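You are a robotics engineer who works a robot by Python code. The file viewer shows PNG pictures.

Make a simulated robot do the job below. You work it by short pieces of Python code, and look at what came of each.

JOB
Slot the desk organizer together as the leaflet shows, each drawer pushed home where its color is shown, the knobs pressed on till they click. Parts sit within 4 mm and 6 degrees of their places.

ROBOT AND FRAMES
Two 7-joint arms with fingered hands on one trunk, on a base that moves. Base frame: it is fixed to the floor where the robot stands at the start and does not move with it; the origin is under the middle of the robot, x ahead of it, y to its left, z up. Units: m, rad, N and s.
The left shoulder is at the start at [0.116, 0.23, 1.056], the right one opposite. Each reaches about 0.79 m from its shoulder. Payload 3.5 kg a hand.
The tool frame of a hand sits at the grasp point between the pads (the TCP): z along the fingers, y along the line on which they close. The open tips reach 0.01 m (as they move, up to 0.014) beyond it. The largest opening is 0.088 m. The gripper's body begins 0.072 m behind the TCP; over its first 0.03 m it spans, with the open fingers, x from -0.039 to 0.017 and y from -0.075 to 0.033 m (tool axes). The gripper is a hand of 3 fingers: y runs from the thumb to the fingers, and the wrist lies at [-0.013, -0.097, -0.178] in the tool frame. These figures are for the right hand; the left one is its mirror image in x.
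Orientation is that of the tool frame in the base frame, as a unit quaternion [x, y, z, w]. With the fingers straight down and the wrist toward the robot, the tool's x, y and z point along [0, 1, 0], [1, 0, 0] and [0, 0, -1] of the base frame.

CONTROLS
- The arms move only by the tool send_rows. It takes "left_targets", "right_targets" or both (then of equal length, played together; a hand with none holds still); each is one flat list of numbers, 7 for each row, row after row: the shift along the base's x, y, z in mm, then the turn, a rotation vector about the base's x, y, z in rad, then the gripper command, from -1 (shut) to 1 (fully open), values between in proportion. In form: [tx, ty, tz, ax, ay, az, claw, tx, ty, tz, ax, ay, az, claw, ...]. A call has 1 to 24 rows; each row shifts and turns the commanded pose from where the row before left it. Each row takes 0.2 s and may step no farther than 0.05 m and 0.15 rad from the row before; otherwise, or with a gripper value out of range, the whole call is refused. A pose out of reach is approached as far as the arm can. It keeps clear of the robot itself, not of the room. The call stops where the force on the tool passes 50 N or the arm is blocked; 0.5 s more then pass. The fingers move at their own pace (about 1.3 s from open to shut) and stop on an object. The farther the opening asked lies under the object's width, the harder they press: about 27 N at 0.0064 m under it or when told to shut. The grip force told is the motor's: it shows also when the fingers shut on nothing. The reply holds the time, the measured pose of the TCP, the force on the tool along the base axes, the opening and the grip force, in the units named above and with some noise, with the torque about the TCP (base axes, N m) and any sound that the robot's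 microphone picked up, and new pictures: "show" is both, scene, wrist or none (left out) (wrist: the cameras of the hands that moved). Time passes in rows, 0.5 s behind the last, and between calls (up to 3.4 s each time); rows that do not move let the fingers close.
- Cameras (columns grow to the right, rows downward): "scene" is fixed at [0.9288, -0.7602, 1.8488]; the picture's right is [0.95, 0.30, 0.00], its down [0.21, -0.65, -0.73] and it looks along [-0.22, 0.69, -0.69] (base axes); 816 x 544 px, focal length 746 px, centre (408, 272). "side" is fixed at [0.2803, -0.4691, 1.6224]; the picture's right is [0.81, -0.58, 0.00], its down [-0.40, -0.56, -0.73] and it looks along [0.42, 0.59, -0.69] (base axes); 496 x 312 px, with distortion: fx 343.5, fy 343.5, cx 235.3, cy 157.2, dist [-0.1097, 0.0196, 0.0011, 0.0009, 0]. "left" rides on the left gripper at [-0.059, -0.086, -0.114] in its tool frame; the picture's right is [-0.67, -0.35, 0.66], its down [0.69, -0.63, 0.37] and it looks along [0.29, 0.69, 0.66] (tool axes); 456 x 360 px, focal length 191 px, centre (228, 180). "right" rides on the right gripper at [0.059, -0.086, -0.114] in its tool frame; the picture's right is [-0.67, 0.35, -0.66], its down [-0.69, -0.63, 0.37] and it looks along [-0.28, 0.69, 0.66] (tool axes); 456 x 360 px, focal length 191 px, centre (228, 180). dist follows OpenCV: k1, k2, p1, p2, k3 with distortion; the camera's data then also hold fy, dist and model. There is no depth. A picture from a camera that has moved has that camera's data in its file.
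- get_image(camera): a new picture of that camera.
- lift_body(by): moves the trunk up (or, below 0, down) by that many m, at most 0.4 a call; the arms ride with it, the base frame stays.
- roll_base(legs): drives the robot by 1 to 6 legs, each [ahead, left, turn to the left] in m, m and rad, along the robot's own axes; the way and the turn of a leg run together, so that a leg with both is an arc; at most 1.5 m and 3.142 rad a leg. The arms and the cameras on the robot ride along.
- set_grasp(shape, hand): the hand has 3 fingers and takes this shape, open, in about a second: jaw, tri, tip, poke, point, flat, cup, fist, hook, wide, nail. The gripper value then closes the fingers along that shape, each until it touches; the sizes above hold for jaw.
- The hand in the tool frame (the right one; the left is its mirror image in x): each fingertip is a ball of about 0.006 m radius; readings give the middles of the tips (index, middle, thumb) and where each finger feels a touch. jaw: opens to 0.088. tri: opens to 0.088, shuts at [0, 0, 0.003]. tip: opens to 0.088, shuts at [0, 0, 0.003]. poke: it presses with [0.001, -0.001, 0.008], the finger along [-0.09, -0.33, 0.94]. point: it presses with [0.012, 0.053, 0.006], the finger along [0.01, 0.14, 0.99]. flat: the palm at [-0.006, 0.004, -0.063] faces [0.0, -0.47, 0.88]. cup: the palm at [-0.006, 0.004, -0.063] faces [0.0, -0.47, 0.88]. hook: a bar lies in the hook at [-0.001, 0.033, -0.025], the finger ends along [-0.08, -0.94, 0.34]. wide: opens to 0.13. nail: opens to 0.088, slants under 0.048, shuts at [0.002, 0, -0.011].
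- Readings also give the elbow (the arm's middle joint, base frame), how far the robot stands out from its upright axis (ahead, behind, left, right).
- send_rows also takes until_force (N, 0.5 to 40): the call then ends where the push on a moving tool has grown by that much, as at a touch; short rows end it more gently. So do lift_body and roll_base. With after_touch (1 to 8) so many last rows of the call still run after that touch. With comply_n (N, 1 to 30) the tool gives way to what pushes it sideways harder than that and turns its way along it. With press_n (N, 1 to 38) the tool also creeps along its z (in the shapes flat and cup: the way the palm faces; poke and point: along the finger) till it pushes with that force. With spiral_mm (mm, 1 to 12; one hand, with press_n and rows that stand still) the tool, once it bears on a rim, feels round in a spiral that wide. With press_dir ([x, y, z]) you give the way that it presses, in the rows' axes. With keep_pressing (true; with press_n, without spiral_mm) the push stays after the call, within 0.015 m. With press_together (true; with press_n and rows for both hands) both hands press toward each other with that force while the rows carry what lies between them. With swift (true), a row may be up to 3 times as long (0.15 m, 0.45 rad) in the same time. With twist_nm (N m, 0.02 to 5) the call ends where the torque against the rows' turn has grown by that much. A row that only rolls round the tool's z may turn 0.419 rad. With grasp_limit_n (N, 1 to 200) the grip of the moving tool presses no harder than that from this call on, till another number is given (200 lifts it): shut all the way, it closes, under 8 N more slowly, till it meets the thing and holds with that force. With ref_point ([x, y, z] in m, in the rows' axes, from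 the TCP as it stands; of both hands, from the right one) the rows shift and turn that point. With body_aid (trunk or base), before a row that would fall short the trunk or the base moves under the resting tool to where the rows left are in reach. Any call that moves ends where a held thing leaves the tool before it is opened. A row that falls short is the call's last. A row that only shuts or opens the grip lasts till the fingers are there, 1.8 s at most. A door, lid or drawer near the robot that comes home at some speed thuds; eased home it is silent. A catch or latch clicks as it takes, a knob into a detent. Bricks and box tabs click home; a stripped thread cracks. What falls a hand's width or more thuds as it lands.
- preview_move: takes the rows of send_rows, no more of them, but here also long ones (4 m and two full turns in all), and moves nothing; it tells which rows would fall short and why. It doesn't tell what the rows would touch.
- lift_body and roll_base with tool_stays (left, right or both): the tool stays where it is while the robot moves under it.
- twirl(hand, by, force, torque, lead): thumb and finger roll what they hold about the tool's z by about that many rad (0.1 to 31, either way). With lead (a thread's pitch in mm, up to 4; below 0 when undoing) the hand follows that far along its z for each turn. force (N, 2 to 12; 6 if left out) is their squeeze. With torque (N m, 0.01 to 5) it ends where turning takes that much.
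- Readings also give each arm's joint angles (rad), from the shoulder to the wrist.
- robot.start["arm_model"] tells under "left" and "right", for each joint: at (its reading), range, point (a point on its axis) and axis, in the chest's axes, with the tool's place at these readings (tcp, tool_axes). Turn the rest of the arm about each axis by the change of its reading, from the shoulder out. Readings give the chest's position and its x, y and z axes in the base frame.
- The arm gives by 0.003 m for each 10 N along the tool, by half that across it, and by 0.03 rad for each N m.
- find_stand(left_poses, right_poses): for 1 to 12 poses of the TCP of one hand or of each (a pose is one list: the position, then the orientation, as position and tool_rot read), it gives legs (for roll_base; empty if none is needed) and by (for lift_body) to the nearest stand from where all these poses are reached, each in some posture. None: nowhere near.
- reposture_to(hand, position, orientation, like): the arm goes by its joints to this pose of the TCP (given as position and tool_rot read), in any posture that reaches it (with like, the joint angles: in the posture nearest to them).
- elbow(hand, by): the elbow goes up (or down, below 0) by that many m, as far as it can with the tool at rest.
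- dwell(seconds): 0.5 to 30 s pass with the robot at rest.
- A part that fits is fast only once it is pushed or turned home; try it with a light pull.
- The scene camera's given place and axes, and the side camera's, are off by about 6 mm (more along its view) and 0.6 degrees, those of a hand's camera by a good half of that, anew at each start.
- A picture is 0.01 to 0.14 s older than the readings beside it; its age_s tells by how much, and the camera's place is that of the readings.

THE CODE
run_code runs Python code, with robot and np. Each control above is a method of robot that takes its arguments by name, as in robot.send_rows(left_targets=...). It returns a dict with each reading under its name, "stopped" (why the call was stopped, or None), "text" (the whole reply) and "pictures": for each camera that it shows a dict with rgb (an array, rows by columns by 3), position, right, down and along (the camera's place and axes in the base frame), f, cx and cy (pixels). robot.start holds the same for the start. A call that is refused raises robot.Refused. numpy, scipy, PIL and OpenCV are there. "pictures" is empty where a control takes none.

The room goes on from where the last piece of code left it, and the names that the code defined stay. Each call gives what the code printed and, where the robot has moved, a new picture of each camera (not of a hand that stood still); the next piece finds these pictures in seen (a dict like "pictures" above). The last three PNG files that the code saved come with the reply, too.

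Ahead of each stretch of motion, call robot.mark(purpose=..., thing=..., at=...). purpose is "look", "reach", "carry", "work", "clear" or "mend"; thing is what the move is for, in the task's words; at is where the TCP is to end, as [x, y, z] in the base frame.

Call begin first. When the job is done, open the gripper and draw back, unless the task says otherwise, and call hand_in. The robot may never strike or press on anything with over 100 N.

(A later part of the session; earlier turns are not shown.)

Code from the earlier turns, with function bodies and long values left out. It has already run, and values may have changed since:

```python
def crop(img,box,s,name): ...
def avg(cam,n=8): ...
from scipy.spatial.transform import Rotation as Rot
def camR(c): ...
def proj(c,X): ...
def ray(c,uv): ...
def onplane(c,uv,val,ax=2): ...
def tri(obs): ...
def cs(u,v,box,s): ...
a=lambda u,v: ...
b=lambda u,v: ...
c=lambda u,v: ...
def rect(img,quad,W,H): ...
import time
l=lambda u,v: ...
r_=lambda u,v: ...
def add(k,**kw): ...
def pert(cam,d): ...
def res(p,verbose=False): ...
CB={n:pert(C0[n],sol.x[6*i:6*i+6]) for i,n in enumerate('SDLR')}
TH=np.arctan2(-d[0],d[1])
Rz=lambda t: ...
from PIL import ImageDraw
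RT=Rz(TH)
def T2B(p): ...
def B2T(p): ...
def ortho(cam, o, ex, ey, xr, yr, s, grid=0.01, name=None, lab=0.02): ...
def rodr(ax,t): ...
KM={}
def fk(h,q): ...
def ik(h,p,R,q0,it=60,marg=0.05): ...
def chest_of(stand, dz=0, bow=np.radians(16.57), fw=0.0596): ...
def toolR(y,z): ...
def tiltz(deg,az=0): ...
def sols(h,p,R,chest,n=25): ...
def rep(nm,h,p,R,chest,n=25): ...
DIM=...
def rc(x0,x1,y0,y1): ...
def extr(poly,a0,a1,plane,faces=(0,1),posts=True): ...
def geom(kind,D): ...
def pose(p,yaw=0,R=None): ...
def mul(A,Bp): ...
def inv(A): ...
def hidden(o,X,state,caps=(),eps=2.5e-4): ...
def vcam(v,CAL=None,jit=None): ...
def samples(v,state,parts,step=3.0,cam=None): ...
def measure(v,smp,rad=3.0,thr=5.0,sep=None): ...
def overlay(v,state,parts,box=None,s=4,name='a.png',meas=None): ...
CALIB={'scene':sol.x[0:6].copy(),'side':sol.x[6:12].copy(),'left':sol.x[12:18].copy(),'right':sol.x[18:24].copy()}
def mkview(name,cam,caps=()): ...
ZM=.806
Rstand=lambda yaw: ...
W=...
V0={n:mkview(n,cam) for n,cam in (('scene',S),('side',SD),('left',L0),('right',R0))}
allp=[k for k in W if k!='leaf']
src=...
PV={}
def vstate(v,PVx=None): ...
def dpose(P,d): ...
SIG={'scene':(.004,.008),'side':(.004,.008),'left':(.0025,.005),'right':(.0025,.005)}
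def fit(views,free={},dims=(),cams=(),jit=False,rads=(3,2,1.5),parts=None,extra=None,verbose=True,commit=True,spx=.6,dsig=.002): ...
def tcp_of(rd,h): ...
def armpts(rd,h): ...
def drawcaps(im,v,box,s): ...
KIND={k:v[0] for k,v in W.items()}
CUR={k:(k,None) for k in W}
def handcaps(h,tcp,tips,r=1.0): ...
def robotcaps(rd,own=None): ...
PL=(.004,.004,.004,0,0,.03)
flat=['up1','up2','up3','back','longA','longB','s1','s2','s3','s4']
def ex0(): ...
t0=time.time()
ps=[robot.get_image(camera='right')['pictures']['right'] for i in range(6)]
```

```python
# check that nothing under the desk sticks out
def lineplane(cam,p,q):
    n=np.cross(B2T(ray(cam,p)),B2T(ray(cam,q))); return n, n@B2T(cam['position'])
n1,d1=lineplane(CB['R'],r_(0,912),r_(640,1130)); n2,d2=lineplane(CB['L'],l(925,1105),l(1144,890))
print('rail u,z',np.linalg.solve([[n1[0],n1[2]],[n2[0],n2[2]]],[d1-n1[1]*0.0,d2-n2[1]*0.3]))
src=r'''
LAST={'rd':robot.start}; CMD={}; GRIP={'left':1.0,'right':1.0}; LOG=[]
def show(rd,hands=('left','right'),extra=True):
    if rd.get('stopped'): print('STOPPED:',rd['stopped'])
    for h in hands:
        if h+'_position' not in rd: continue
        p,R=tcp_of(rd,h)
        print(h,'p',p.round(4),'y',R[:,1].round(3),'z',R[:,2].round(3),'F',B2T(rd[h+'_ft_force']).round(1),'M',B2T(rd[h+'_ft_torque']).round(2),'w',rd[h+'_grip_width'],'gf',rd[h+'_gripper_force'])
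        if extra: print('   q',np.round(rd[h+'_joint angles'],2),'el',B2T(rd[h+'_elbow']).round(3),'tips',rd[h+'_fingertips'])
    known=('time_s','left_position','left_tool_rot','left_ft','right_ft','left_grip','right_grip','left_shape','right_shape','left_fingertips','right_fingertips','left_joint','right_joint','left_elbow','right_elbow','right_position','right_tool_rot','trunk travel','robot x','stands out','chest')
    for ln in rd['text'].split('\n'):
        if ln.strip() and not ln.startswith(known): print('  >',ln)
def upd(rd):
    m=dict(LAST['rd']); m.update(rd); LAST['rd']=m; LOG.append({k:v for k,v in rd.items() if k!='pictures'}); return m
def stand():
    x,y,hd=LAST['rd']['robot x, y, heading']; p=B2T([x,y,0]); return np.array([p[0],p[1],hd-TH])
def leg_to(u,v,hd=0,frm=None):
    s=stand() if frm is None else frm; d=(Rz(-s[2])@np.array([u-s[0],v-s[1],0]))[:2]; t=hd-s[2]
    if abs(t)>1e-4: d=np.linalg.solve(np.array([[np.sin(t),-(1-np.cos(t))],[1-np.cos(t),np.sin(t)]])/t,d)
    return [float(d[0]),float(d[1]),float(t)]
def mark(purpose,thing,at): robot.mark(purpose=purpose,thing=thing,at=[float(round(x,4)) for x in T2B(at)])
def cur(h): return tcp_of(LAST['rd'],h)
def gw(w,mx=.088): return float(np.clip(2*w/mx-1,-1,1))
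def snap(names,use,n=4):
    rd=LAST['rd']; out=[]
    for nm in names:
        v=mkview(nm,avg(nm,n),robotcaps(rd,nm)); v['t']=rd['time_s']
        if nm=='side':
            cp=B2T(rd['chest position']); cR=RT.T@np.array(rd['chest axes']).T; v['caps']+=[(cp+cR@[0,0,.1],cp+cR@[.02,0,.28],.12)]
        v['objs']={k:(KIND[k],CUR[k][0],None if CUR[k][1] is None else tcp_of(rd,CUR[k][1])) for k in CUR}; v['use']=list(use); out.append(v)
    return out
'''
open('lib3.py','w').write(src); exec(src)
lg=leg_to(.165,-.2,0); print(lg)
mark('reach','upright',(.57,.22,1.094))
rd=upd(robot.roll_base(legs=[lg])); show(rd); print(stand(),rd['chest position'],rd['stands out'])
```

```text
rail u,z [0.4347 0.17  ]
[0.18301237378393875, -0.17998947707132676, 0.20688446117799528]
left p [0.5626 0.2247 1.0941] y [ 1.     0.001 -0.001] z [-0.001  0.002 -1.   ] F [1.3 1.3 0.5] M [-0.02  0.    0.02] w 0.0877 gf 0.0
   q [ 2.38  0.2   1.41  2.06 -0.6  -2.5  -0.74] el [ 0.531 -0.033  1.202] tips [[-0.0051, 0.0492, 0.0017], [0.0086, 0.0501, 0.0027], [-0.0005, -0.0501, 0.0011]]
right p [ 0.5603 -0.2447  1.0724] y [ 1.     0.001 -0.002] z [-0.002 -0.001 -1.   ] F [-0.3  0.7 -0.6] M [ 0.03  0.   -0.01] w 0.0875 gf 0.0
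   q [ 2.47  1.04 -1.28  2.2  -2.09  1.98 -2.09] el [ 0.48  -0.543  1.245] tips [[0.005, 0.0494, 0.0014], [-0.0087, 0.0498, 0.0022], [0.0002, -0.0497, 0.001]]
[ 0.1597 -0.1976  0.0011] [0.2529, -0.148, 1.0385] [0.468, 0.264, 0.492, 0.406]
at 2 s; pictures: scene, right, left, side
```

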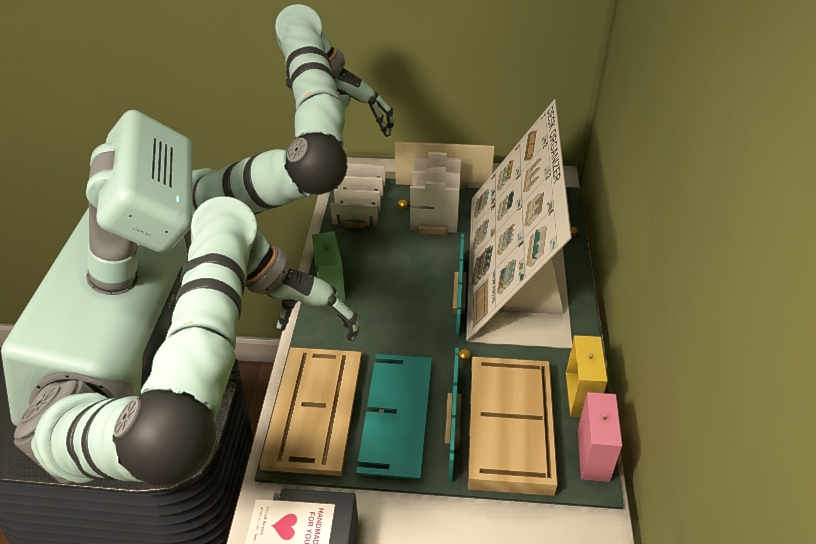

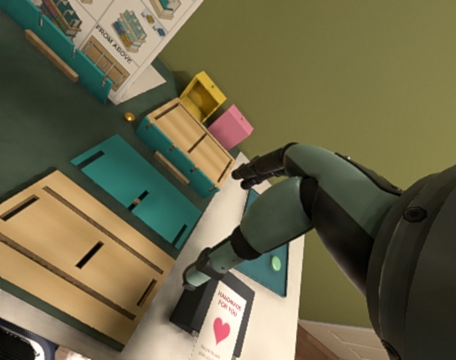

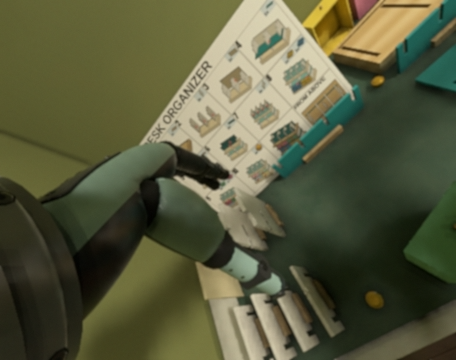

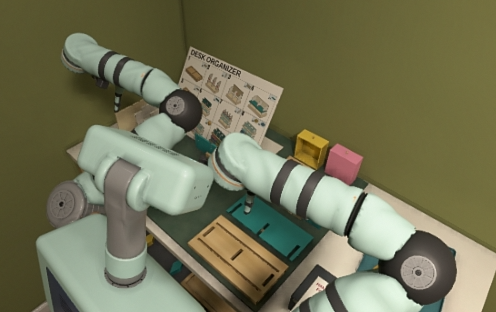

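```python
use0=[k for k in allp if k!='mat']
DIM['lH']=.063
V1=snap(['left','right','scene'],use0)
VV=list(V0.values())+V1[:2]
fit(VV,{k:PL for k in use0},dims=[k for k in DIM if k not in('mU','mV','wt')],cams=list(CALIB),rads=(3,2,1.5),extra=ex0,jit=True)
print([v.get('jit') for v in VV])
src=r'''
from scipy.spatial.transform import Slerp
def path(p0,R0_,wps,vmax=.04,wmax=.13,blend=.04,end=.012,start=.02):
    """wps: list of (p,R,g); returns list of (p,R,g) row targets on a rounded path"""
    P=[np.array(p0)]+[np.array(w[0],float) for w in wps]; Rs=[R0_]+[w[1] for w in wps]; Gs=[wps[0][2]]+[w[2] for w in wps]
    for i in range(1,len(Rs)):
        if Rs[i] is None: Rs[i]=Rs[i-1]
    rv=[Rot.from_matrix(Rs[i+1]@Rs[i].T).as_rotvec() for i in range(len(wps))]
    Ls=np.array([max(np.linalg.norm(P[i+1]-P[i]),np.linalg.norm(rv[i])*vmax/wmax,1e-6) for i in range(len(wps))]); cum=np.r_[0,np.cumsum(Ls)]; Lt=cum[-1]
    def raw(s):
        s=min(max(s,0),Lt); i=min(np.searchsorted(cum,s,'right')-1,len(Ls)-1); t=(s-cum[i])/Ls[i]
        return P[i]+(P[i+1]-P[i])*t,Rot.from_rotvec(rv[i]*t)*Rot.from_matrix(Rs[i]),Gs[i+1]
    def at(s):
        b=min(blend,s,Lt-s)
        if b<1e-4 or len(wps)==1: r=raw(s); return r[0],r[1].as_matrix(),r[2]
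        rr=[raw(s+b*k) for k in np.linspace(-1,1,7)]
        return np.mean([r[0] for r in rr],0),Rot.concatenate([r[1] for r in rr]).mean().as_matrix(),rr[3][2]
    n=1
    while True:
        st=np.array([min(vmax,start+.015*k,end+.012*(n-1-k)) for k in range(n)])
        if st.sum()>=Lt: break
        n+=1
    return [at(s) for s in np.cumsum(st)*Lt/st.sum()]
def torows(p0,R0_,tg):
    out=[]
    for p,R,g in tg:
        out+=list(T2B(p-p0)*1e3)+list(T2B(Rot.from_matrix(R@R0_.T).as_rotvec()))+[g]; p0,R0_=p,R
    return [float(x) for x in out]
def chest_now():
    rd=LAST['rd']; return B2T(rd['chest position']),RT.T@np.array(rd['chest axes']).T
def simulate(h,tg,q=None,chest=None,every=3,quiet=False):
    cp,cR=chest or chest_now(); q=np.array(LAST['rd'][h+'_joint angles'] if q is None else q)
    for i,(p,R,g) in enumerate(tg):
        q2,ok=ik(h,cR.T@(p-cp),cR.T@R,q); pts=fk(h,q2)[2]@cR.T+cp
        if (not quiet and (i%every==0 or i==len(tg)-1)) or not ok: print(i,'ok' if ok else 'FAIL',p.round(3),'q',q2.round(2),'el',pts[3].round(2),'wr',pts[5].round(2))
        q=q2
    return q
def preview(h,wps):
    p0,R0_=cur(h); tg=[]; R=R0_
    for w in wps: R=R if w[1] is None else w[1]; tg.append((np.array(w[0],float),R,w[2]))
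    print(robot.preview_move(**{h+'_targets':torows(p0,R0_,tg)})['text'])
def run(tgs,frm=None,quiet=False,**kw):
    """tgs: {hand: [targets]}"""
    n=max(len(t) for t in tgs.values()); rows={}
    for h,t in tgs.items():
        t=list(t)+[t[-1]]*(n-len(t)); p0,R0_=(frm or {}).get(h) or cur(h); rows[h]=torows(p0,R0_,t); GRIP[h]=t[-1][2]; CMD[h]=t[-1][:2]
    k=int(np.ceil(n/24)); per=int(np.ceil(n/k))
    for i in range(0,n,per):
        rd=robot.send_rows(**{h+'_targets':rows[h][7*i:7*(i+per)] for h in rows},**kw); m=upd(rd)
        if rd.get('stopped'): break
    if not quiet:
        show(m,list(tgs))
        for h in tgs:
            p,R=cur(h); print('   err mm',((p-CMD[h][0])*1e3).round(1),'deg',np.degrees(Rot.from_matrix(R@CMD[h][1].T).as_rotvec()).round(2))
    return m
def go(h,wps,pk={},**kw): return run({h:path(*cur(h),wps,**pk)},**kw)
'''
open('lib4.py','w').write(src); exec(src)
Ru=toolR((0,-1,0),tiltz(30)); g=gw(.034)
wp=[((.675,.2875,.985),Ru,g),((.6965,.2875,.902),Ru,g),((.6965,.2875,.96),Ru,g),((.70,.15,1.02),Ru,g),((.80,-.2,1.0),Ru,g),((.853,-.31,.96),Ru,g),((.853,-.31,.92),Ru,g)]
preview('left',wp); simulate('left',path(*cur('left'),wp))
```

```text
views: [('scene', 1151, 0.14), ('side', 470, 0.08), ('left', 491, 0.23), ('right', 504, 0.13), ('left', 549, 0.2), ('right', 778, 0.1)]
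base [ 0.8525 -0.2051  0.8394] rv [0. 0. 0.] moved [-0.4 -0.3  0.7  0.   0.  -0. ] sd [1.  1.  0.9 0.  0.  0.1]
top [ 0.5264 -0.2043  0.8329] rv [ 0.  0. -0.] moved [-0.3 -0.2  0.6  0.   0.  -0.1] sd [1.  0.9 0.9 0.  0.  0.1]
shelf [ 0.6639 -0.2007  0.825 ] rv [  0.    0.  179.3] moved [-0.2 -0.   0.1  0.   0.  -0.1] sd [1.  0.9 1.1 0.  0.  0.2]
up1 [0.6964 0.2872 0.8087] rv [0.  0.  0.3] moved [ 0.  -0.3  0.9  0.   0.   0.4] sd [1.  0.9 0.9 0.  0.  0.4]
up2 [0.6965 0.3392 0.8087] rv [ 0.   0.  -0.5] moved [-0.  -0.8  0.9  0.   0.   0. ] sd [1.  1.  0.9 0.  0.  0.5]
up3 [0.6964 0.3916 0.8087] rv [ 0.   0.  -0.4] moved [ 0.  -0.6  0.9  0.   0.   0. ] sd [1.1 1.  0.9 0.  0.  0.6]
back [0.7084 0.4441 0.8087] rv [ 0.   0.  89.8] moved [-0.  -0.5  0.9  0.   0.   0.1] sd [1.3 1.4 0.9 0.  0.  0.4]
longA [0.7592 0.0956 0.8087] rv [0.  0.  0.1] moved [-0.1 -0.   0.9  0.   0.  -0.1] sd [0.9 0.9 0.9 0.  0.  0.2]
longB [ 0.759  -0.2045  0.8087] rv [0.  0.  0.1] moved [-0.4 -0.1  0.9  0.   0.   0. ] sd [1.  1.  0.9 0.  0.  0.2]
s1 [0.5264 0.2925 0.8087] rv [0.  0.  0.2] moved [-0.1 -0.5  0.9  0.   0.   0.1] sd [0.9 0.9 0.9 0.  0.  0.4]
s2 [0.5263 0.3406 0.8087] rv [0.  0.  0.1] moved [-0.1 -0.7  0.9  0.   0.  -0. ] sd [1.  1.  0.9 0.  0.  0.6]
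s3 [0.5267 0.3885 0.8087] rv [0.  0.  0.4] moved [-0.  -0.9  0.9  0.   0.   0.3] sd [1.  1.  0.9 0.  0.  0.4]
s4 [0.5268 0.4363 0.8087] rv [0.  0.  0.1] moved [ 0.5 -0.6  0.9  0.   0.   0.2] sd [1.1 1.1 0.9 0.  0.  0.7]
green [0.5032 0.1008 0.9069] rv [ 117.7   18.3 -117.7] moved [-0.1 -0.4  0.6  0.   0.  -0.1] sd [0.8 0.9 0.9 0.  0.  0.2]
yellow [ 0.975  -0.1288  0.9068] rv [ 127.     0.6 -127. ] moved [-0.2 -0.2  0.6  0.   0.  -0.2] sd [1.1 1.1 0.9 0.  0.  0.3]
pink [ 0.9851 -0.2464  0.9067] rv [ 1.2 90.  -1.2] moved [-0.2 -0.2  0.5  0.   0.  -0.1] sd [1.1 1.1 0.9 0.  0.  0.3]
{'bU': (np.float64(133.3), np.float64(0.5)), 'bV': (np.float64(240.9), np.float64(0.5)), 'bH': (np.float64(30.6), np.float64(0.4)), 'sx0': (np.float64(-49.7), np.float64(0.6)), 'sx1': (np.float64(50.5), np.float64(2.0)), 'sw': (np.float64(7.6), np.float64(0.3)), 'pitch': (np.float64(105.2), np.float64(0.2)), 'bkx': (np.float64(55.7), np.float64(0.4)), 'bkw': (np.float64(5.7), np.float64(0.5)), 'bkl': (np.float64(218.0), np.float64(1.5)), 'tU': (np.float64(128.3), np.float64(0.3)), 'tV': (np.float64(240.8), np.float64(0.5)), 'tH': (np.float64(13.3), np.float64(0.5)), 'mL': (np.float64(40.9), np.float64(0.5)), 'mW': (np.float64(8.7), np.float64(0.2)), 'gx': (np.float64(35.0), np.float64(0.1)), 'gw': (np.float64(6.5), np.float64(0.2)), 'gl': (np.float64(220.4), np.float64(0.8)), 'hU': (np.float64(100.0), np.float64(0.7)), 'hV': (np.float64(240.3), np.float64(0.8)), 'hT': (np.float64(4.8), np.float64(2.0)), 'hs': (np.float64(8.9), np.float64(0.7)), 'hd': (np.float64(50.4), np.float64(0.6)), 'uU': (np.float64(100.5), np.float64(0.6)), 'uH': (np.float64(111.7), np.float64(0.5)), 'uT': (np.float64(8.5), np.float64(0.4)), 'tab': (np.float64(39.4), np.float64(0.9)), 'tabH': (np.float64(12.9), np.float64(0.6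)), 'uz': (np.float64(64.1), np.float64(1.0)), 'us': (np.float64(7.2), np.float64(1.5)), 'ud': (np.float64(50.0), np.float64(2.0)), 'kL': (np.float64(217.6), np.float64(1.4)), 'kH': (np.float64(112.0), np.float64(2.0)), 'kT': (np.float64(4.5), np.float64(1.9)), 'lL': (np.float64(219.7), np.float64(0.7)), 'lH': (np.float64(61.7), np.float64(0.5)), 'lT': (np.float64(5.4), np.float64(0.3)), 'ln1': (np.float64(31.5), np.float64(0.4)), 'ln2': (np.float64(95.7), np.float64(0.4)), 'lnw': (np.float64(7.4), np.float64(0.5)), 'lnd': (np.float64(28.9), np.float64(1.3)), 'dL': (np.float64(100.4), np.float64(0.5)), 'dH': (np.float64(54.2), np.float64(0.6)), 'dT': (np.float64(7.0), np.float64(0.3)), 'dn': (np.float64(35.4), np.float64(0.3)), 'dnw': (np.float64(7.4), np.float64(0.6)), 'dnd': (np.float64(27.3), np.float64(1.0)), 'wW': (np.float64(94.8), np.float64(0.3)), 'wH': (np.float64(44.2), np.float64(0.2)), 'wD': (np.float64(98.1), np.float64(0.3))}
scene [ -1.7   1.8   2.8   3.8  -7.1 -15.1] sd [2.3 1.8 2.1 1.2 1.5 1.5]
side [ 0.8  0.9 -4.7 -0.2  0.9  4.9] sd [2.1 2.4 1.8 2.2 1.9 1.5]
left [ 0.1 -0.7  5.7  1.4  3.4 -1.7] sd [1.1 1.  1.1 1.8 2.  1.7]
right [-0.7  2.5 -0.7 -5.9  1.2  2.4] sd [1.1 1.1 1.  1.8 1.8 1.9]
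[None, None, array([ 0.0002,  0.0001, -0.0001, -0.0002, -0.0012, -0.0003]), array([-0.    ,  0.    , -0.0003, -0.001 , -0.0001, -0.0008]), array([-0.0002, -0.0001,  0.0003,  0.0004,  0.0015,  0.0002]), array([0.    , 0.    , 0.0003, 0.0004, 0.0002, 0.001 ])]
left hand would fall short: row 5, 6, 7 (row 5: the arm would meet the robot's body; short by 0.347 m and 0.0 rad; another posture of the arm reaches the last pose; with body_aid the robot looks for a place from which the rows are in reach)
left fingertips at the last pose, as now bent (base frame): [[0.904, -0.179, 0.918], [0.917, -0.177, 0.924], [0.888, -0.081, 0.921]]
0 ok [0.567 0.227 1.09 ] q [ 2.37  0.21  1.45  2.05 -0.55 -2.5  -0.79] el [ 0.53 -0.03  1.2 ] wr [0.47 0.24 1.27]
3 ok [0.592 0.241 1.066] q [ 2.36  0.29  1.58  1.99 -0.39 -2.59 -1.06] el [ 0.54 -0.    1.2 ] wr [0.49 0.28 1.24]
6 ok [0.618 0.256 1.04 ] q [ 2.34  0.39  1.72  1.87 -0.25 -2.7  -1.31] el [0.54 0.03 1.2 ] wr [0.51 0.31 1.2 ]
9 ok [0.644 0.27  1.015] q [ 2.29  0.49  1.84  1.69 -0.16 -2.81 -1.53] el [0.55 0.06 1.19] wr [0.55 0.35 1.18]
12 ok [0.67  0.284 0.987] q [ 2.24  0.6   1.96  1.47 -0.22 -2.81 -1.82] el [0.55 0.1  1.17] wr [0.59 0.38 1.15]
15 ok [0.695 0.288 0.926] q [ 2.06  0.59  2.02  1.38 -0.13 -2.76 -1.93] el [0.56 0.1  1.12] wr [0.62 0.38 1.09]
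18 ok [0.698 0.225 0.987] q [ 2.26  0.43  1.97  1.55 -0.19 -2.79 -1.85] el [0.55 0.04 1.17] wr [0.62 0.32 1.15]
21 ok [0.71  0.117 1.018] q [ 2.4   0.12  1.97  1.76 -0.2  -2.71 -1.77] el [ 0.53 -0.06  1.18] wr [0.63 0.21 1.18]
24 ok [0.742 0.005 1.012] q [ 2.42 -0.18  2.    1.79 -0.15 -2.52 -1.66] el [ 0.5  -0.14  1.15] wr [0.66 0.1  1.17]
27 FAIL [ 0.774 -0.107  1.005] q [ 2.49 -0.35  2.11  1.66 -0.29 -2.15 -1.65] el [ 0.47 -0.18  1.14] wr [ 0.7  -0.    1.17]
28 FAIL [ 0.784 -0.145  1.003] q [ 2.59 -0.35  2.28  1.58 -0.48 -1.91 -1.74] el [ 0.46 -0.19  1.16] wr [ 0.71 -0.05  1.16]
29 FAIL [ 0.796 -0.182  1.   ] q [ 2.62 -0.35  2.39  1.48 -0.59 -1.74 -1.75] el [ 0.45 -0.19  1.16] wr [ 0.72 -0.08  1.16]
30 FAIL [ 0.809 -0.217  0.993] q [ 2.61 -0.35  2.44  1.35 -0.67 -1.61 -1.72] el [ 0.45 -0.19  1.16] wr [ 0.73 -0.12  1.15]
31 FAIL [ 0.825 -0.251  0.981] q [ 2.56 -0.35  2.44  1.2  -0.72 -1.49 -1.67] el [ 0.46 -0.19  1.15] wr [ 0.75 -0.15  1.14]
33 ok [ 0.85  -0.303  0.95 ] q [ 2.39 -0.34  2.37  0.88 -0.8  -1.31 -1.56] el [ 0.49 -0.17  1.11] wr [ 0.77 -0.21  1.11]
35 FAIL [ 0.853 -0.31   0.92 ] q [ 2.33 -0.35  2.38  0.85 -0.81 -1.24 -1.59] el [ 0.49 -0.17  1.1 ] wr [ 0.78 -0.21  1.08]
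at 2 s; pictures: scene, side
```

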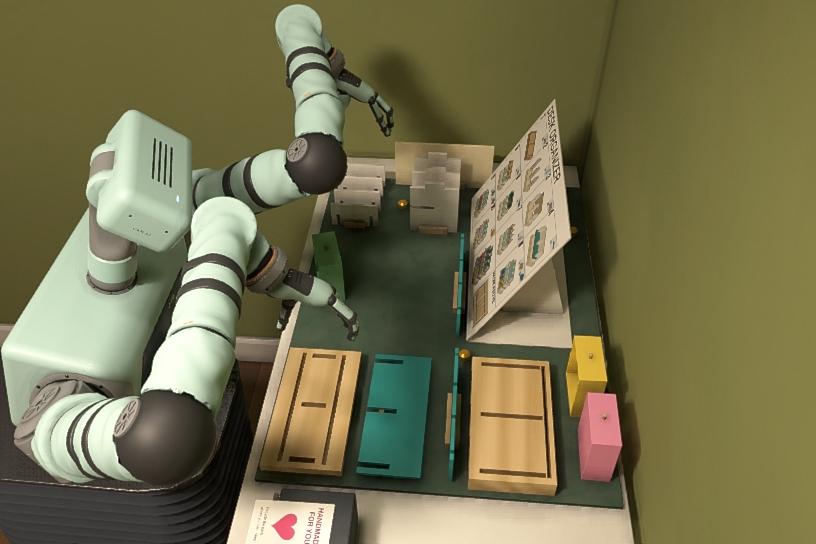

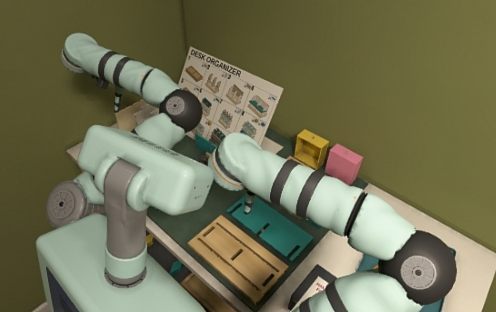

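```python
src=r'''
def swivel(h,p,R,q,sgn,chest=None,n=80,st=.12):
    cp,cR=chest or chest_now(); q=np.array(q,float); out=[]; prev=None; lim=KM[h]['lim']
    for i in range(n):
        P,Q,pts,axs=fk(h,q); J=np.r_[np.cross(axs,P-pts).T,0.3*axs.T]; nv=np.linalg.svd(J)[2][-1]
        if prev is None: nv=nv*sgn*np.sign(nv[2])
        elif nv@prev<0: nv=-nv
        prev=nv; q2,ok=ik(h,cR.T@(p-cp),cR.T@R,q+st*nv,marg=.02)
        if not ok or np.linalg.norm(q2-q)<st*.3: break
        q=q2; out.append((q,fk(h,q)[2][3]@cR.T+cp))
    return out
def jpath(h,q0,q1,chest=None,n=11):
    cp,cR=chest or chest_now()
    for t in np.linspace(0,1,n):
        q=np.array(q0)*(1-t)+np.array(q1)*t; P,Q,pts,_=fk(h,q); pts=pts@cR.T+cp
        print('%.1f'%t,'tcp',(cR@P+cp).round(2),'el',pts[3].round(2),'wr',pts[5].round(2))
'''
open('lib5.py','w').write(src); exec(src)
q0=np.array(LAST['rd']['left_joint angles'])
for sgn in (1,-1):
    print(sgn)
    for q,e in swivel('left',*cur('left'),q0,sgn)[::4]: print(q.round(2),e.round(2))
ph=np.array((.675,.2875,.985))
ss=sols('left',ph,Ru,chest_now(),80)
for x in sorted(ss,key=lambda x:(x[0][5]>0,x[0][2])): print(x[0].round(2),x[1].round(2),'%.2f'%x[3])
```

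```text
1
[ 2.4   0.2   1.45  2.05 -0.66 -2.42 -0.79] [ 0.53 -0.04  1.21]
[ 2.55  0.19  1.58  2.05 -0.93 -2.13 -0.97] [ 0.5  -0.05  1.24]
[ 2.74  0.2   1.73  2.05 -1.19 -1.83 -1.1 ] [ 0.46 -0.05  1.28]
[ 2.94  0.26  1.9   2.05 -1.44 -1.54 -1.16] [ 0.41 -0.04  1.32]
-1
[ 2.34  0.21  1.4   2.05 -0.52 -2.56 -0.68] [ 0.54 -0.03  1.19]
[ 2.25  0.22  1.33  2.05 -0.23 -2.83 -0.44] [ 0.55 -0.02  1.17]
[-0.02  2.18 -0.05  1.32 -2.81 -1.41 -1.84] [0.33 0.29 1.18] 0.05
[-0.02  2.18 -0.05  1.32 -2.81 -1.41 -1.84] [0.33 0.29 1.18] 0.05
[ 0.5   1.67  0.09  1.36  2.81 -1.71 -1.24] [0.33 0.34 1.06] 0.05
[ 0.5   1.67  0.09  1.36  2.81 -1.71 -1.24] [0.33 0.34 1.06] 0.05
[ 0.69  1.31  0.39  1.37  2.61 -2.21 -0.8 ] [0.37 0.32 0.98] 0.25
[ 0.73  1.26  0.42  1.37  2.61 -2.3  -0.73] [0.38 0.32 0.97] 0.25
[ 0.76  1.21  0.46  1.38  2.62 -2.39 -0.66] [0.39 0.31 0.96] 0.25
[ 0.8   1.16  0.5   1.38  2.64 -2.51 -0.56] [0.4  0.3  0.95] 0.23
[ 0.84  1.1   0.55  1.38  2.69 -2.68 -0.42] [0.41 0.29 0.94] 0.17
[ 0.86  1.09  0.57  1.38  2.72 -2.74 -0.37] [0.42 0.29 0.94] 0.12
[ 0.87  1.07  0.59  1.38  2.76 -2.81 -0.3 ] [0.42 0.29 0.94] 0.05
[ 0.87  1.07  0.59  1.38  2.76 -2.81 -0.3 ] [0.42 0.29 0.94] 0.05
[ 2.23  0.63  1.98  1.41 -0.25 -2.81 -1.88] [0.54 0.1  1.17] 0.05
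[ 2.23  0.63  1.98  1.41 -0.25 -2.81 -1.88] [0.54 0.1  1.17] 0.05
[ 2.32  0.67  2.06  1.41 -0.58 -2.55 -2.11] [0.53 0.11 1.19] 0.31
[ 2.75  1.9  -2.52  1.39 -0.97  1.47  0.71] [0.32 0.32 1.14] 0.05
[ 2.75  1.9  -2.51  1.39 -0.98  1.47  0.71] [0.32 0.32 1.14] 0.06
[ 2.72  1.9  -2.48  1.39 -0.98  1.47  0.71] [0.32 0.32 1.14] 0.08
[ 2.09  1.92 -1.83  1.41 -0.98  1.48  0.72] [0.32 0.32 1.13] 0.65
[ 1.97  1.92 -1.71  1.42 -0.97  1.49  0.73] [0.32 0.32 1.13] 0.65
[ 1.81  1.92 -1.55  1.42 -0.97  1.49  0.73] [0.32 0.32 1.13] 0.65
[ 1.71  1.92 -1.45  1.42 -0.96  1.49  0.73] [0.32 0.32 1.13] 0.65
[ 0.89  1.9  -0.6   1.39 -0.96  1.51  0.74] [0.32 0.33 1.12] 0.67
[-0.2   2.52 -0.37  1.31  0.08  1.52  0.08] [0.37 0.23 1.23] 0.05
[-0.2   2.52 -0.37  1.31  0.08  1.52  0.08] [0.37 0.23 1.23] 0.05
[-0.2   2.52 -0.37  1.31  0.08  1.52  0.08] [0.37 0.23 1.23] 0.05
[-0.2   2.52 -0.37  1.31  0.08  1.52  0.08] [0.37 0.23 1.23] 0.05
[-0.05  2.28 -0.16  1.32 -0.3   1.41  0.38] [0.34 0.28 1.2 ] 0.29
[ 0.51  1.82 -0.12  1.36 -1.11  1.57  0.79] [0.32 0.33 1.1 ] 0.75
[ 0.49  1.8  -0.09  1.36 -1.13  1.59  0.8 ] [0.32 0.33 1.1 ] 0.76
[-0.02  2.2  -0.08  1.32 -0.44  1.41  0.47] [0.33 0.29 1.19] 0.37
[ 0.48  1.72  0.04  1.36 -1.28  1.66  0.84] [0.32 0.34 1.08] 0.85
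[-0.04  2.06  0.12  1.32 -0.69  1.44  0.62] [0.32 0.31 1.16] 0.51
[ 0.68  1.32  0.37  1.37 -2.06  2.18  0.79] [0.37 0.32 0.98] 0.68
[ 0.7   1.29  0.4   1.37 -2.13  2.24  0.76] [0.37 0.32 0.98] 0.63
[ 0.71  1.28  0.4   1.37 -2.15  2.25  0.75] [0.38 0.32 0.97] 0.61
[ 0.77  1.19  0.48  1.38 -2.4   2.44  0.64] [0.39 0.31 0.96] 0.42
[ 0.79  1.17  0.5   1.38 -2.47  2.49  0.61] [0.4  0.3  0.95] 0.37
[ 0.84  1.11  0.55  1.38 -2.68  2.65  0.48] [0.41 0.29 0.95] 0.19
[-0.7   1.97  0.92  1.28 -0.89  1.49  0.7 ] [0.32 0.32 1.13] 0.45
[-1.1   1.96  1.35  1.26 -0.95  1.5   0.71] [0.32 0.32 1.13] 0.05
[-1.1   1.96  1.35  1.26 -0.95  1.5   0.71] [0.32 0.32 1.13] 0.05
[-1.1   1.96  1.35  1.26 -0.95  1.5   0.71] [0.32 0.32 1.13] 0.05
[-1.1   1.96  1.35  1.26 -0.95  1.5   0.71] [0.32 0.32 1.13] 0.05
[-1.1   1.96  1.35  1.26 -0.95  1.5   0.71] [0.32 0.32 1.13] 0.05
[-1.1   1.96  1.35  1.26 -0.95  1.5   0.71] [0.32 0.32 1.13] 0.05
[ 2.23  0.63  1.98  1.41  0.39  2.81 -1.24] [0.54 0.1  1.17] 0.05
[ 2.23  0.63  1.98  1.41  0.39  2.81 -1.24] [0.54 0.1  1.17] 0.05
[ 2.27  0.64  2.01  1.41  0.46  2.69 -1.13] [0.54 0.1  1.18] 0.17
[ 2.44  0.74  2.19  1.4   0.56  2.27 -0.79] [0.51 0.12 1.22] 0.38
[ 2.59  0.86  2.35  1.4   0.52  1.97 -0.56] [0.48 0.14 1.25] 0.22
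at 2 s; pictures: none, as the robot has not moved
```

```python
ph=np.array((.665,.2875,1.02))
cp,cR=chest_now()
for qs in ([1.7,1.92,-1.45,1.42,-.96,1.49,.73],[0.89,1.9,-0.6,1.39,-0.96,1.51,0.74],[0.69,1.31,0.39,1.37,2.61,-2.21,-0.8],[1.7,1.92,-1.45,1.42,-2.8,-1.49,-1.9]):
    qg,ok=ik('left',cR.T@(ph-cp),cR.T@Ru,qs); print(ok,qg.round(2)); jpath('left',q0,qg,n=9)
qg,ok=ik('left',cR.T@(ph-cp),cR.T@Ru,[1.7,1.92,-1.45,1.42,-.96,1.49,.73])
simulate('left',path(ph,Ru,wp[1:]),qg)
```

```text
True [ 1.76  1.94 -1.39  1.41 -1.04  1.6   0.76]
0.0 tcp [0.56 0.22 1.1 ] el [ 0.53 -0.03  1.2 ] wr [0.46 0.24 1.28]
0.1 tcp [0.51 0.36 1.22] el [0.54 0.03 1.2 ] wr [0.39 0.24 1.34]
0.2 tcp [0.4  0.41 1.37] el [0.53 0.09 1.2 ] wr [0.36 0.21 1.39]
0.4 tcp [0.31 0.32 1.54] el [0.52 0.15 1.19] wr [0.36 0.16 1.43]
0.5 tcp [0.36 0.16 1.63] el [0.5  0.2  1.18] wr [0.42 0.12 1.44]
0.6 tcp [0.53 0.03 1.6 ] el [0.46 0.24 1.17] wr [0.5  0.11 1.42]
0.8 tcp [0.72 0.03 1.43] el [0.42 0.28 1.15] wr [0.58 0.16 1.36]
0.9 tcp [0.77 0.15 1.2 ] el [0.37 0.31 1.14] wr [0.62 0.26 1.28]
1.0 tcp [0.67 0.29 1.02] el [0.31 0.32 1.13] wr [0.59 0.38 1.18]
True [ 0.92  1.94 -0.57  1.37 -1.    1.6   0.76]
0.0 tcp [0.56 0.22 1.1 ] el [ 0.53 -0.03  1.2 ] wr [0.46 0.24 1.28]
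0.1 tcp [0.53 0.37 1.16] el [0.55 0.04 1.17] wr [0.43 0.26 1.3 ]
0.2 tcp [0.45 0.45 1.28] el [0.55 0.11 1.14] wr [0.41 0.26 1.34]
0.4 tcp [0.39 0.44 1.43] el [0.54 0.18 1.11] wr [0.43 0.25 1.36]
0.5 tcp [0.44 0.32 1.55] el [0.5  0.23 1.09] wr [0.47 0.23 1.37]
0.6 tcp [0.59 0.2  1.54] el [0.46 0.28 1.08] wr [0.53 0.23 1.35]
0.8 tcp [0.73 0.15 1.39] el [0.41 0.31 1.08] wr [0.58 0.26 1.3 ]
0.9 tcp [0.77 0.2  1.18] el [0.35 0.32 1.1 ] wr [0.61 0.31 1.23]
1.0 tcp [0.67 0.29 1.02] el [0.31 0.32 1.13] wr [0.59 0.38 1.18]
True [ 0.72  1.39  0.37  1.36  2.7  -2.23 -0.75]
0.0 tcp [0.56 0.22 1.1 ] el [ 0.53 -0.03  1.2 ] wr [0.46 0.24 1.28]
0.1 tcp [0.59 0.31 1.13] el [0.56 0.02 1.16] wr [0.46 0.27 1.28]
0.2 tcp [0.62 0.37 1.17] el [0.57 0.08 1.11] wr [0.47 0.29 1.28]
0.4 tcp [0.64 0.4  1.21] el [0.56 0.14 1.07] wr [0.48 0.31 1.28]
0.5 tcp [0.67 0.39 1.22] el [0.54 0.19 1.03] wr [0.49 0.32 1.28]
0.6 tcp [0.7  0.36 1.2 ] el [0.5  0.24 1.  ] wr [0.52 0.33 1.27]
0.8 tcp [0.72 0.33 1.14] el [0.46 0.28 0.99] wr [0.55 0.34 1.25]
0.9 tcp [0.7  0.31 1.07] el [0.41 0.31 0.99] wr [0.57 0.36 1.22]
1.0 tcp [0.67 0.29 1.02] el [0.37 0.33 1.  ] wr [0.59 0.38 1.18]
False [ 1.14  1.93 -0.76  1.34 -2.81 -1.66 -1.41]
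0.0 tcp [0.56 0.22 1.1 ] el [ 0.53 -0.03  1.2 ] wr [0.46 0.24 1.28]
0.1 tcp [0.46 0.3  1.12] el [0.55 0.04 1.18] wr [0.42 0.26 1.31]
0.2 tcp [0.35 0.32 1.17] el [0.55 0.11 1.16] wr [0.4  0.25 1.35]
0.4 tcp [0.28 0.28 1.24] el [0.54 0.17 1.13] wr [0.42 0.23 1.38]
0.5 tcp [0.28 0.19 1.32] el [0.51 0.22 1.11] wr [0.46 0.21 1.39]
0.6 tcp [0.36 0.1  1.35] el [0.46 0.27 1.1 ] wr [0.53 0.21 1.37]
0.8 tcp [0.49 0.06 1.32] el [0.41 0.3  1.1 ] wr [0.59 0.24 1.32]
0.9 tcp [0.62 0.11 1.21] el [0.36 0.32 1.11] wr [0.61 0.31 1.25]
1.0 tcp [0.66 0.24 1.08] el [0.31 0.32 1.13] wr [0.58 0.39 1.19]
0 ok [0.67  0.288 1.001] q [ 1.73  1.93 -1.42  1.41 -1.    1.54  0.75] el [0.31 0.32 1.13] wr [0.59 0.38 1.16]
3 ok [0.695 0.288 0.926] q [ 1.62  1.84 -1.53  1.39 -0.84  1.34  0.65] el [0.34 0.32 1.12] wr [0.62 0.38 1.09]
6 ok [0.698 0.225 0.987] q [ 1.76  1.86 -1.43  1.56 -0.98  1.32  0.97] el [0.33 0.32 1.13] wr [0.62 0.32 1.15]
9 ok [0.71  0.117 1.018] q [ 1.87  1.75 -1.36  1.76 -1.12  1.18  1.41] el [0.36 0.31 1.14] wr [0.63 0.21 1.18]
12 ok [0.742 0.005 1.012] q [ 1.94  1.48 -1.37  1.79 -1.3   1.02  1.8 ] el [0.44 0.28 1.14] wr [0.66 0.1  1.17]
15 ok [ 0.774 -0.108  1.005] q [ 2.03  1.16 -1.42  1.67 -1.46  0.93  2.08] el [0.51 0.21 1.15] wr [ 0.7  -0.01  1.17]
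18 ok [ 0.809 -0.217  0.993] q [ 2.07  0.79 -1.46  1.37 -1.52  0.9   2.17] el [0.56 0.11 1.14] wr [ 0.73 -0.12  1.15]
21 ok [ 0.85  -0.303  0.95 ] q [ 2.03  0.41 -1.45  0.89 -1.48  0.9   2.02] el [0.57 0.   1.1 ] wr [ 0.77 -0.21  1.11]
23 ok [ 0.853 -0.31   0.92 ] q [ 1.99  0.37 -1.45  0.86 -1.49  0.85  2.02] el [ 0.57 -0.01  1.08] wr [ 0.78 -0.21  1.08]
at 2 s; pictures: none, as the robot has not moved
```

```python
def quat(R): return [float(x) for x in Rot.from_matrix(RT@R).as_quat()]
def repost(h,p,R,like=None):
    kw={} if like is None else {'like':[float(x) for x in like]}
    try:
        rd=upd(robot.reposture_to(hand=h,position=[float(x) for x in T2B(p)],orientation=quat(R),**kw)); CMD[h]=(np.array(p,float),R); show(rd,[h]); return rd
    except robot.Refused as e: print('REFUSED',e)
mark('reach','upright',(.6965,.2875,.902))
rd=repost('left',ph,Ru,[1.5,1.94,-1.15,1.41,-1.04,1.6,.76])
```

```text
left p [0.6662 0.2894 1.0187] y [-0.001 -1.     0.001] z [ 0.499 -0.001 -0.867] F [-0.1 -0.6 -0.7] M [-0.02  0.   -0.03] w 0.0881 gf 0.0
   q [ 1.55  1.95 -1.19  1.41 -1.02  1.59  0.76] el [0.307 0.325 1.136] tips [[-0.0051, 0.0492, 0.0017], [0.0086, 0.0501, 0.0027], [-0.0005, -0.0501, 0.0011]]
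at 9 s; pictures: scene, left, side
```

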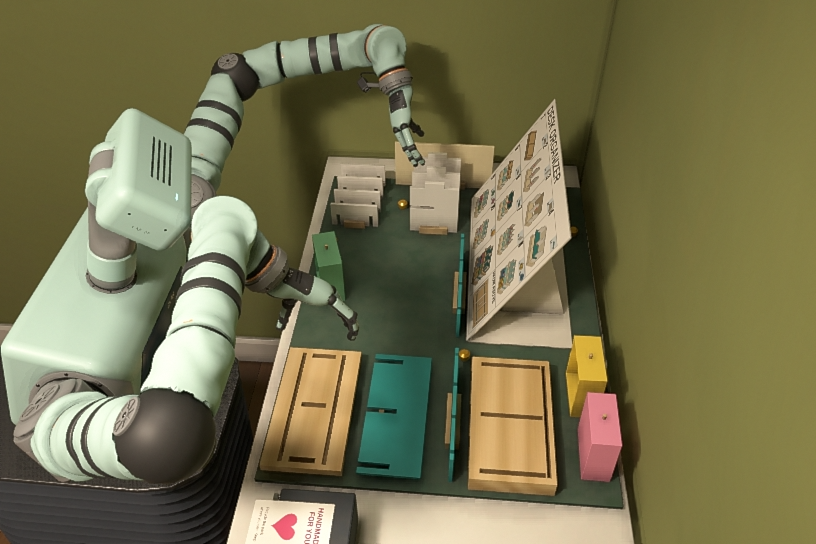

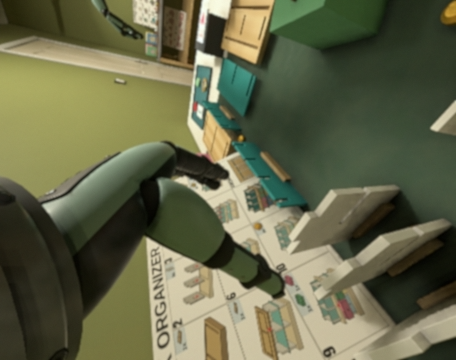

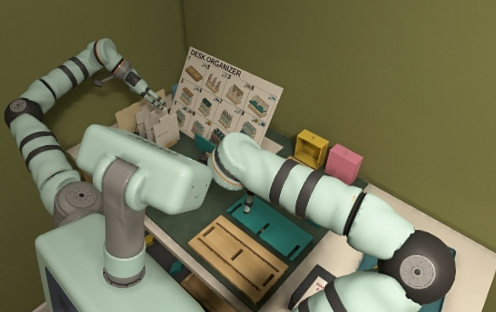

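```python
V2=snap(['left'],use0)
VV+=V2
ALLD=[k for k in DIM if k not in('mU','mV','wt')]
fit(VV,{k:PL for k in use0},dims=ALLD,cams=list(CALIB),rads=(3,2,1.5),extra=ex0,jit=True)
print([v.get('jit') for v in VV])
overlay(V2[0],vstate(V2[0]),use0,(180,0,456,360),3.4,'a.png')
crop(V2[0]['cam']['rgb'],(270,160,456,360),6,'b.png')
```

```text
views: [('scene', 1126, 0.14), ('side', 474, 0.09), ('left', 479, 0.27), ('right', 506, 0.14), ('left', 523, 0.23), ('right', 778, 0.1), ('left', 555, 0.19)]
base [ 0.8529 -0.2046  0.84  ] rv [0. 0. 0.] moved [ 0.5  0.5  0.6  0.   0.  -0. ] sd [0.8 0.8 0.9 0.  0.  0.1]
top [ 0.527  -0.2037  0.8334] rv [ 0.  0. -0.] moved [ 0.6  0.6  0.5  0.   0.  -0. ] sd [0.7 0.7 0.9 0.  0.  0.1]
shelf [ 0.6646 -0.2001  0.8251] rv [  0.    0.  179.3] moved [ 0.7  0.6  0.1  0.   0.  -0. ] sd [0.8 0.7 1.  0.  0.  0.2]
up1 [0.6969 0.2873 0.8094] rv [ 0.   0.  -0.2] moved [ 0.5  0.1  0.7  0.   0.  -0.5] sd [0.6 0.6 0.9 0.  0.  0.2]
up2 [0.6969 0.3394 0.8094] rv [0.  0.  0.1] moved [0.4 0.2 0.7 0.  0.  0.6] sd [0.6 0.6 0.9 0.  0.  0.2]
up3 [0.6969 0.3916 0.8094] rv [ 0.  0. -0.] moved [0.5 0.1 0.7 0.  0.  0.4] sd [0.7 0.6 0.9 0.  0.  0.2]
back [0.7089 0.4443 0.8094] rv [ 0.   0.  89.8] moved [ 0.5  0.2  0.7  0.   0.  -0. ] sd [1.  1.3 0.9 0.  0.  0.4]
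longA [0.7596 0.0959 0.8094] rv [0. 0. 0.] moved [ 0.5  0.4  0.7  0.   0.  -0. ] sd [0.6 0.6 0.9 0.  0.  0.2]
longB [ 0.7595 -0.204   0.8094] rv [0.  0.  0.1] moved [ 0.5  0.5  0.7  0.   0.  -0. ] sd [0.8 0.8 0.9 0.  0.  0.2]
s1 [0.527  0.2924 0.8094] rv [0.  0.  0.2] moved [ 0.5 -0.1  0.7  0.   0.  -0.1] sd [0.6 0.6 0.9 0.  0.  0.3]
s2 [0.527  0.3404 0.8094] rv [0.  0.  0.2] moved [ 0.7 -0.2  0.7  0.   0.   0. ] sd [0.7 0.7 0.9 0.  0.  0.5]
s3 [0.5273 0.3883 0.8094] rv [0.  0.  0.3] moved [ 0.6 -0.2  0.7  0.   0.  -0. ] sd [0.7 0.7 0.9 0.  0.  0.4]
s4 [0.5271 0.436  0.8094] rv [0.  0.  0.1] moved [ 0.3 -0.3  0.7  0.   0.   0. ] sd [0.8 0.9 0.9 0.  0.  0.7]
green [0.5037 0.1011 0.9076] rv [ 117.8   18.3 -117.8] moved [ 0.5  0.3  0.7  0.   0.  -0.1] sd [0.5 0.5 0.8 0.  0.  0.2]
yellow [ 0.9754 -0.1283  0.9075] rv [ 127.     0.6 -127. ] moved [0.4 0.5 0.7 0.  0.  0. ] sd [0.9 0.9 0.8 0.  0.  0.3]
pink [ 0.9855 -0.2459  0.9074] rv [ 1.2 90.  -1.2] moved [ 0.4  0.5  0.7  0.   0.  -0. ] sd [1.  1.  0.8 0.  0.  0.3]
{'bU': (np.float64(133.3), np.float64(0.5)), 'bV': (np.float64(240.9), np.float64(0.5)), 'bH': (np.float64(30.5), np.float64(0.3)), 'sx0': (np.float64(-49.6), np.float64(0.6)), 'sx1': (np.float64(50.5), np.float64(2.0)), 'sw': (np.float64(7.6), np.float64(0.3)), 'pitch': (np.float64(105.1), np.float64(0.2)), 'bkx': (np.float64(55.7), np.float64(0.4)), 'bkw': (np.float64(5.7), np.float64(0.5)), 'bkl': (np.float64(218.0), np.float64(1.5)), 'tU': (np.float64(128.3), np.float64(0.3)), 'tV': (np.float64(240.8), np.float64(0.5)), 'tH': (np.float64(13.2), np.float64(0.4)), 'mL': (np.float64(40.9), np.float64(0.5)), 'mW': (np.float64(8.7), np.float64(0.2)), 'gx': (np.float64(35.0), np.float64(0.1)), 'gw': (np.float64(6.5), np.float64(0.2)), 'gl': (np.float64(220.3), np.float64(0.8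)), 'hU': (np.float64(100.4), np.float64(0.7)), 'hV': (np.float64(240.6), np.float64(0.8)), 'hT': (np.float64(4.8), np.float64(2.0)), 'hs': (np.float64(8.6), np.float64(0.7)), 'hd': (np.float64(50.4), np.float64(0.6)), 'uU': (np.float64(100.1), np.float64(0.4)), 'uH': (np.float64(112.0), np.float64(0.4)), 'uT': (np.float64(8.0), np.float64(0.1)), 'tab': (np.float64(39.7), np.float64(0.5)), 'tabH': (np.float64(12.6), np.float64(0.3)), 'uz': (np.float64(63.5), np.float64(0.7)), 'us': (np.float64(7.6), np.float64(1.0)), 'ud': (np.float64(49.5), np.float64(1.8)), 'kL': (np.float64(217.4), np.float64(1.5)), 'kH': (np.float64(112.0), np.float64(2.0)), 'kT': (np.float64(4.7), np.float64(1.9)), 'lL': (np.float64(219.5), np.float64(0.6)), 'lH': (np.float64(61.6), np.float64(0.5)), 'lT': (np.float64(5.5), np.float64(0.3)), 'ln1': (np.float64(31.5), np.float64(0.4)), 'ln2': (np.float64(95.6), np.float64(0.4)), 'lnw': (np.float64(7.4), np.float64(0.5)), 'lnd': (np.float64(29.0), np.float64(1.1)), 'dL': (np.float64(100.2), np.float64(0.5)), 'dH': (np.float64(54.7), np.float64(0.6)), 'dT': (np.float64(6.4), np.float64(0.2)), 'dn': (np.float64(35.2), np.float64(0.3)), 'dnw': (np.float64(7.1), np.float64(0.6)), 'dnd': (np.float64(27.0), np.float64(1.0)), 'wW': (np.float64(94.6), np.float64(0.3)), 'wH': (np.float64(44.1), np.float64(0.2)), 'wD': (np.float64(98.1), np.float64(0.3))}
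scene [ -1.5   1.2   3.    3.8  -7.4 -14.8] sd [2.2 1.7 2.1 1.1 1.5 1.4]
side [ 0.4  0.3 -4.3 -0.4  0.6  5.2] sd [2.1 2.3 1.7 2.1 1.8 1.5]
left [-0.2 -1.3  5.9  1.8  4.5 -1.5] sd [0.7 0.6 0.9 1.6 1.3 1.4]
right [-0.6  1.8 -0.8 -6.1  1.3  2.1] sd [1.  0.9 1.  1.8 1.8 1.8]
[None, None, array([ 0.0002,  0.    , -0.0002, -0.0004, -0.0012, -0.001 ]), array([-0.    ,  0.    , -0.0003, -0.001 , -0.    , -0.0008]), array([-0.0002, -0.    ,  0.0001,  0.0004,  0.0012, -0.0002]), array([0.    , 0.    , 0.0003, 0.0004, 0.0001, 0.001 ]), array([ 0.0001, -0.0001,  0.0002,  0.0002,  0.0004,  0.0011])]
at 9 s; pictures: a.png, b.png
```

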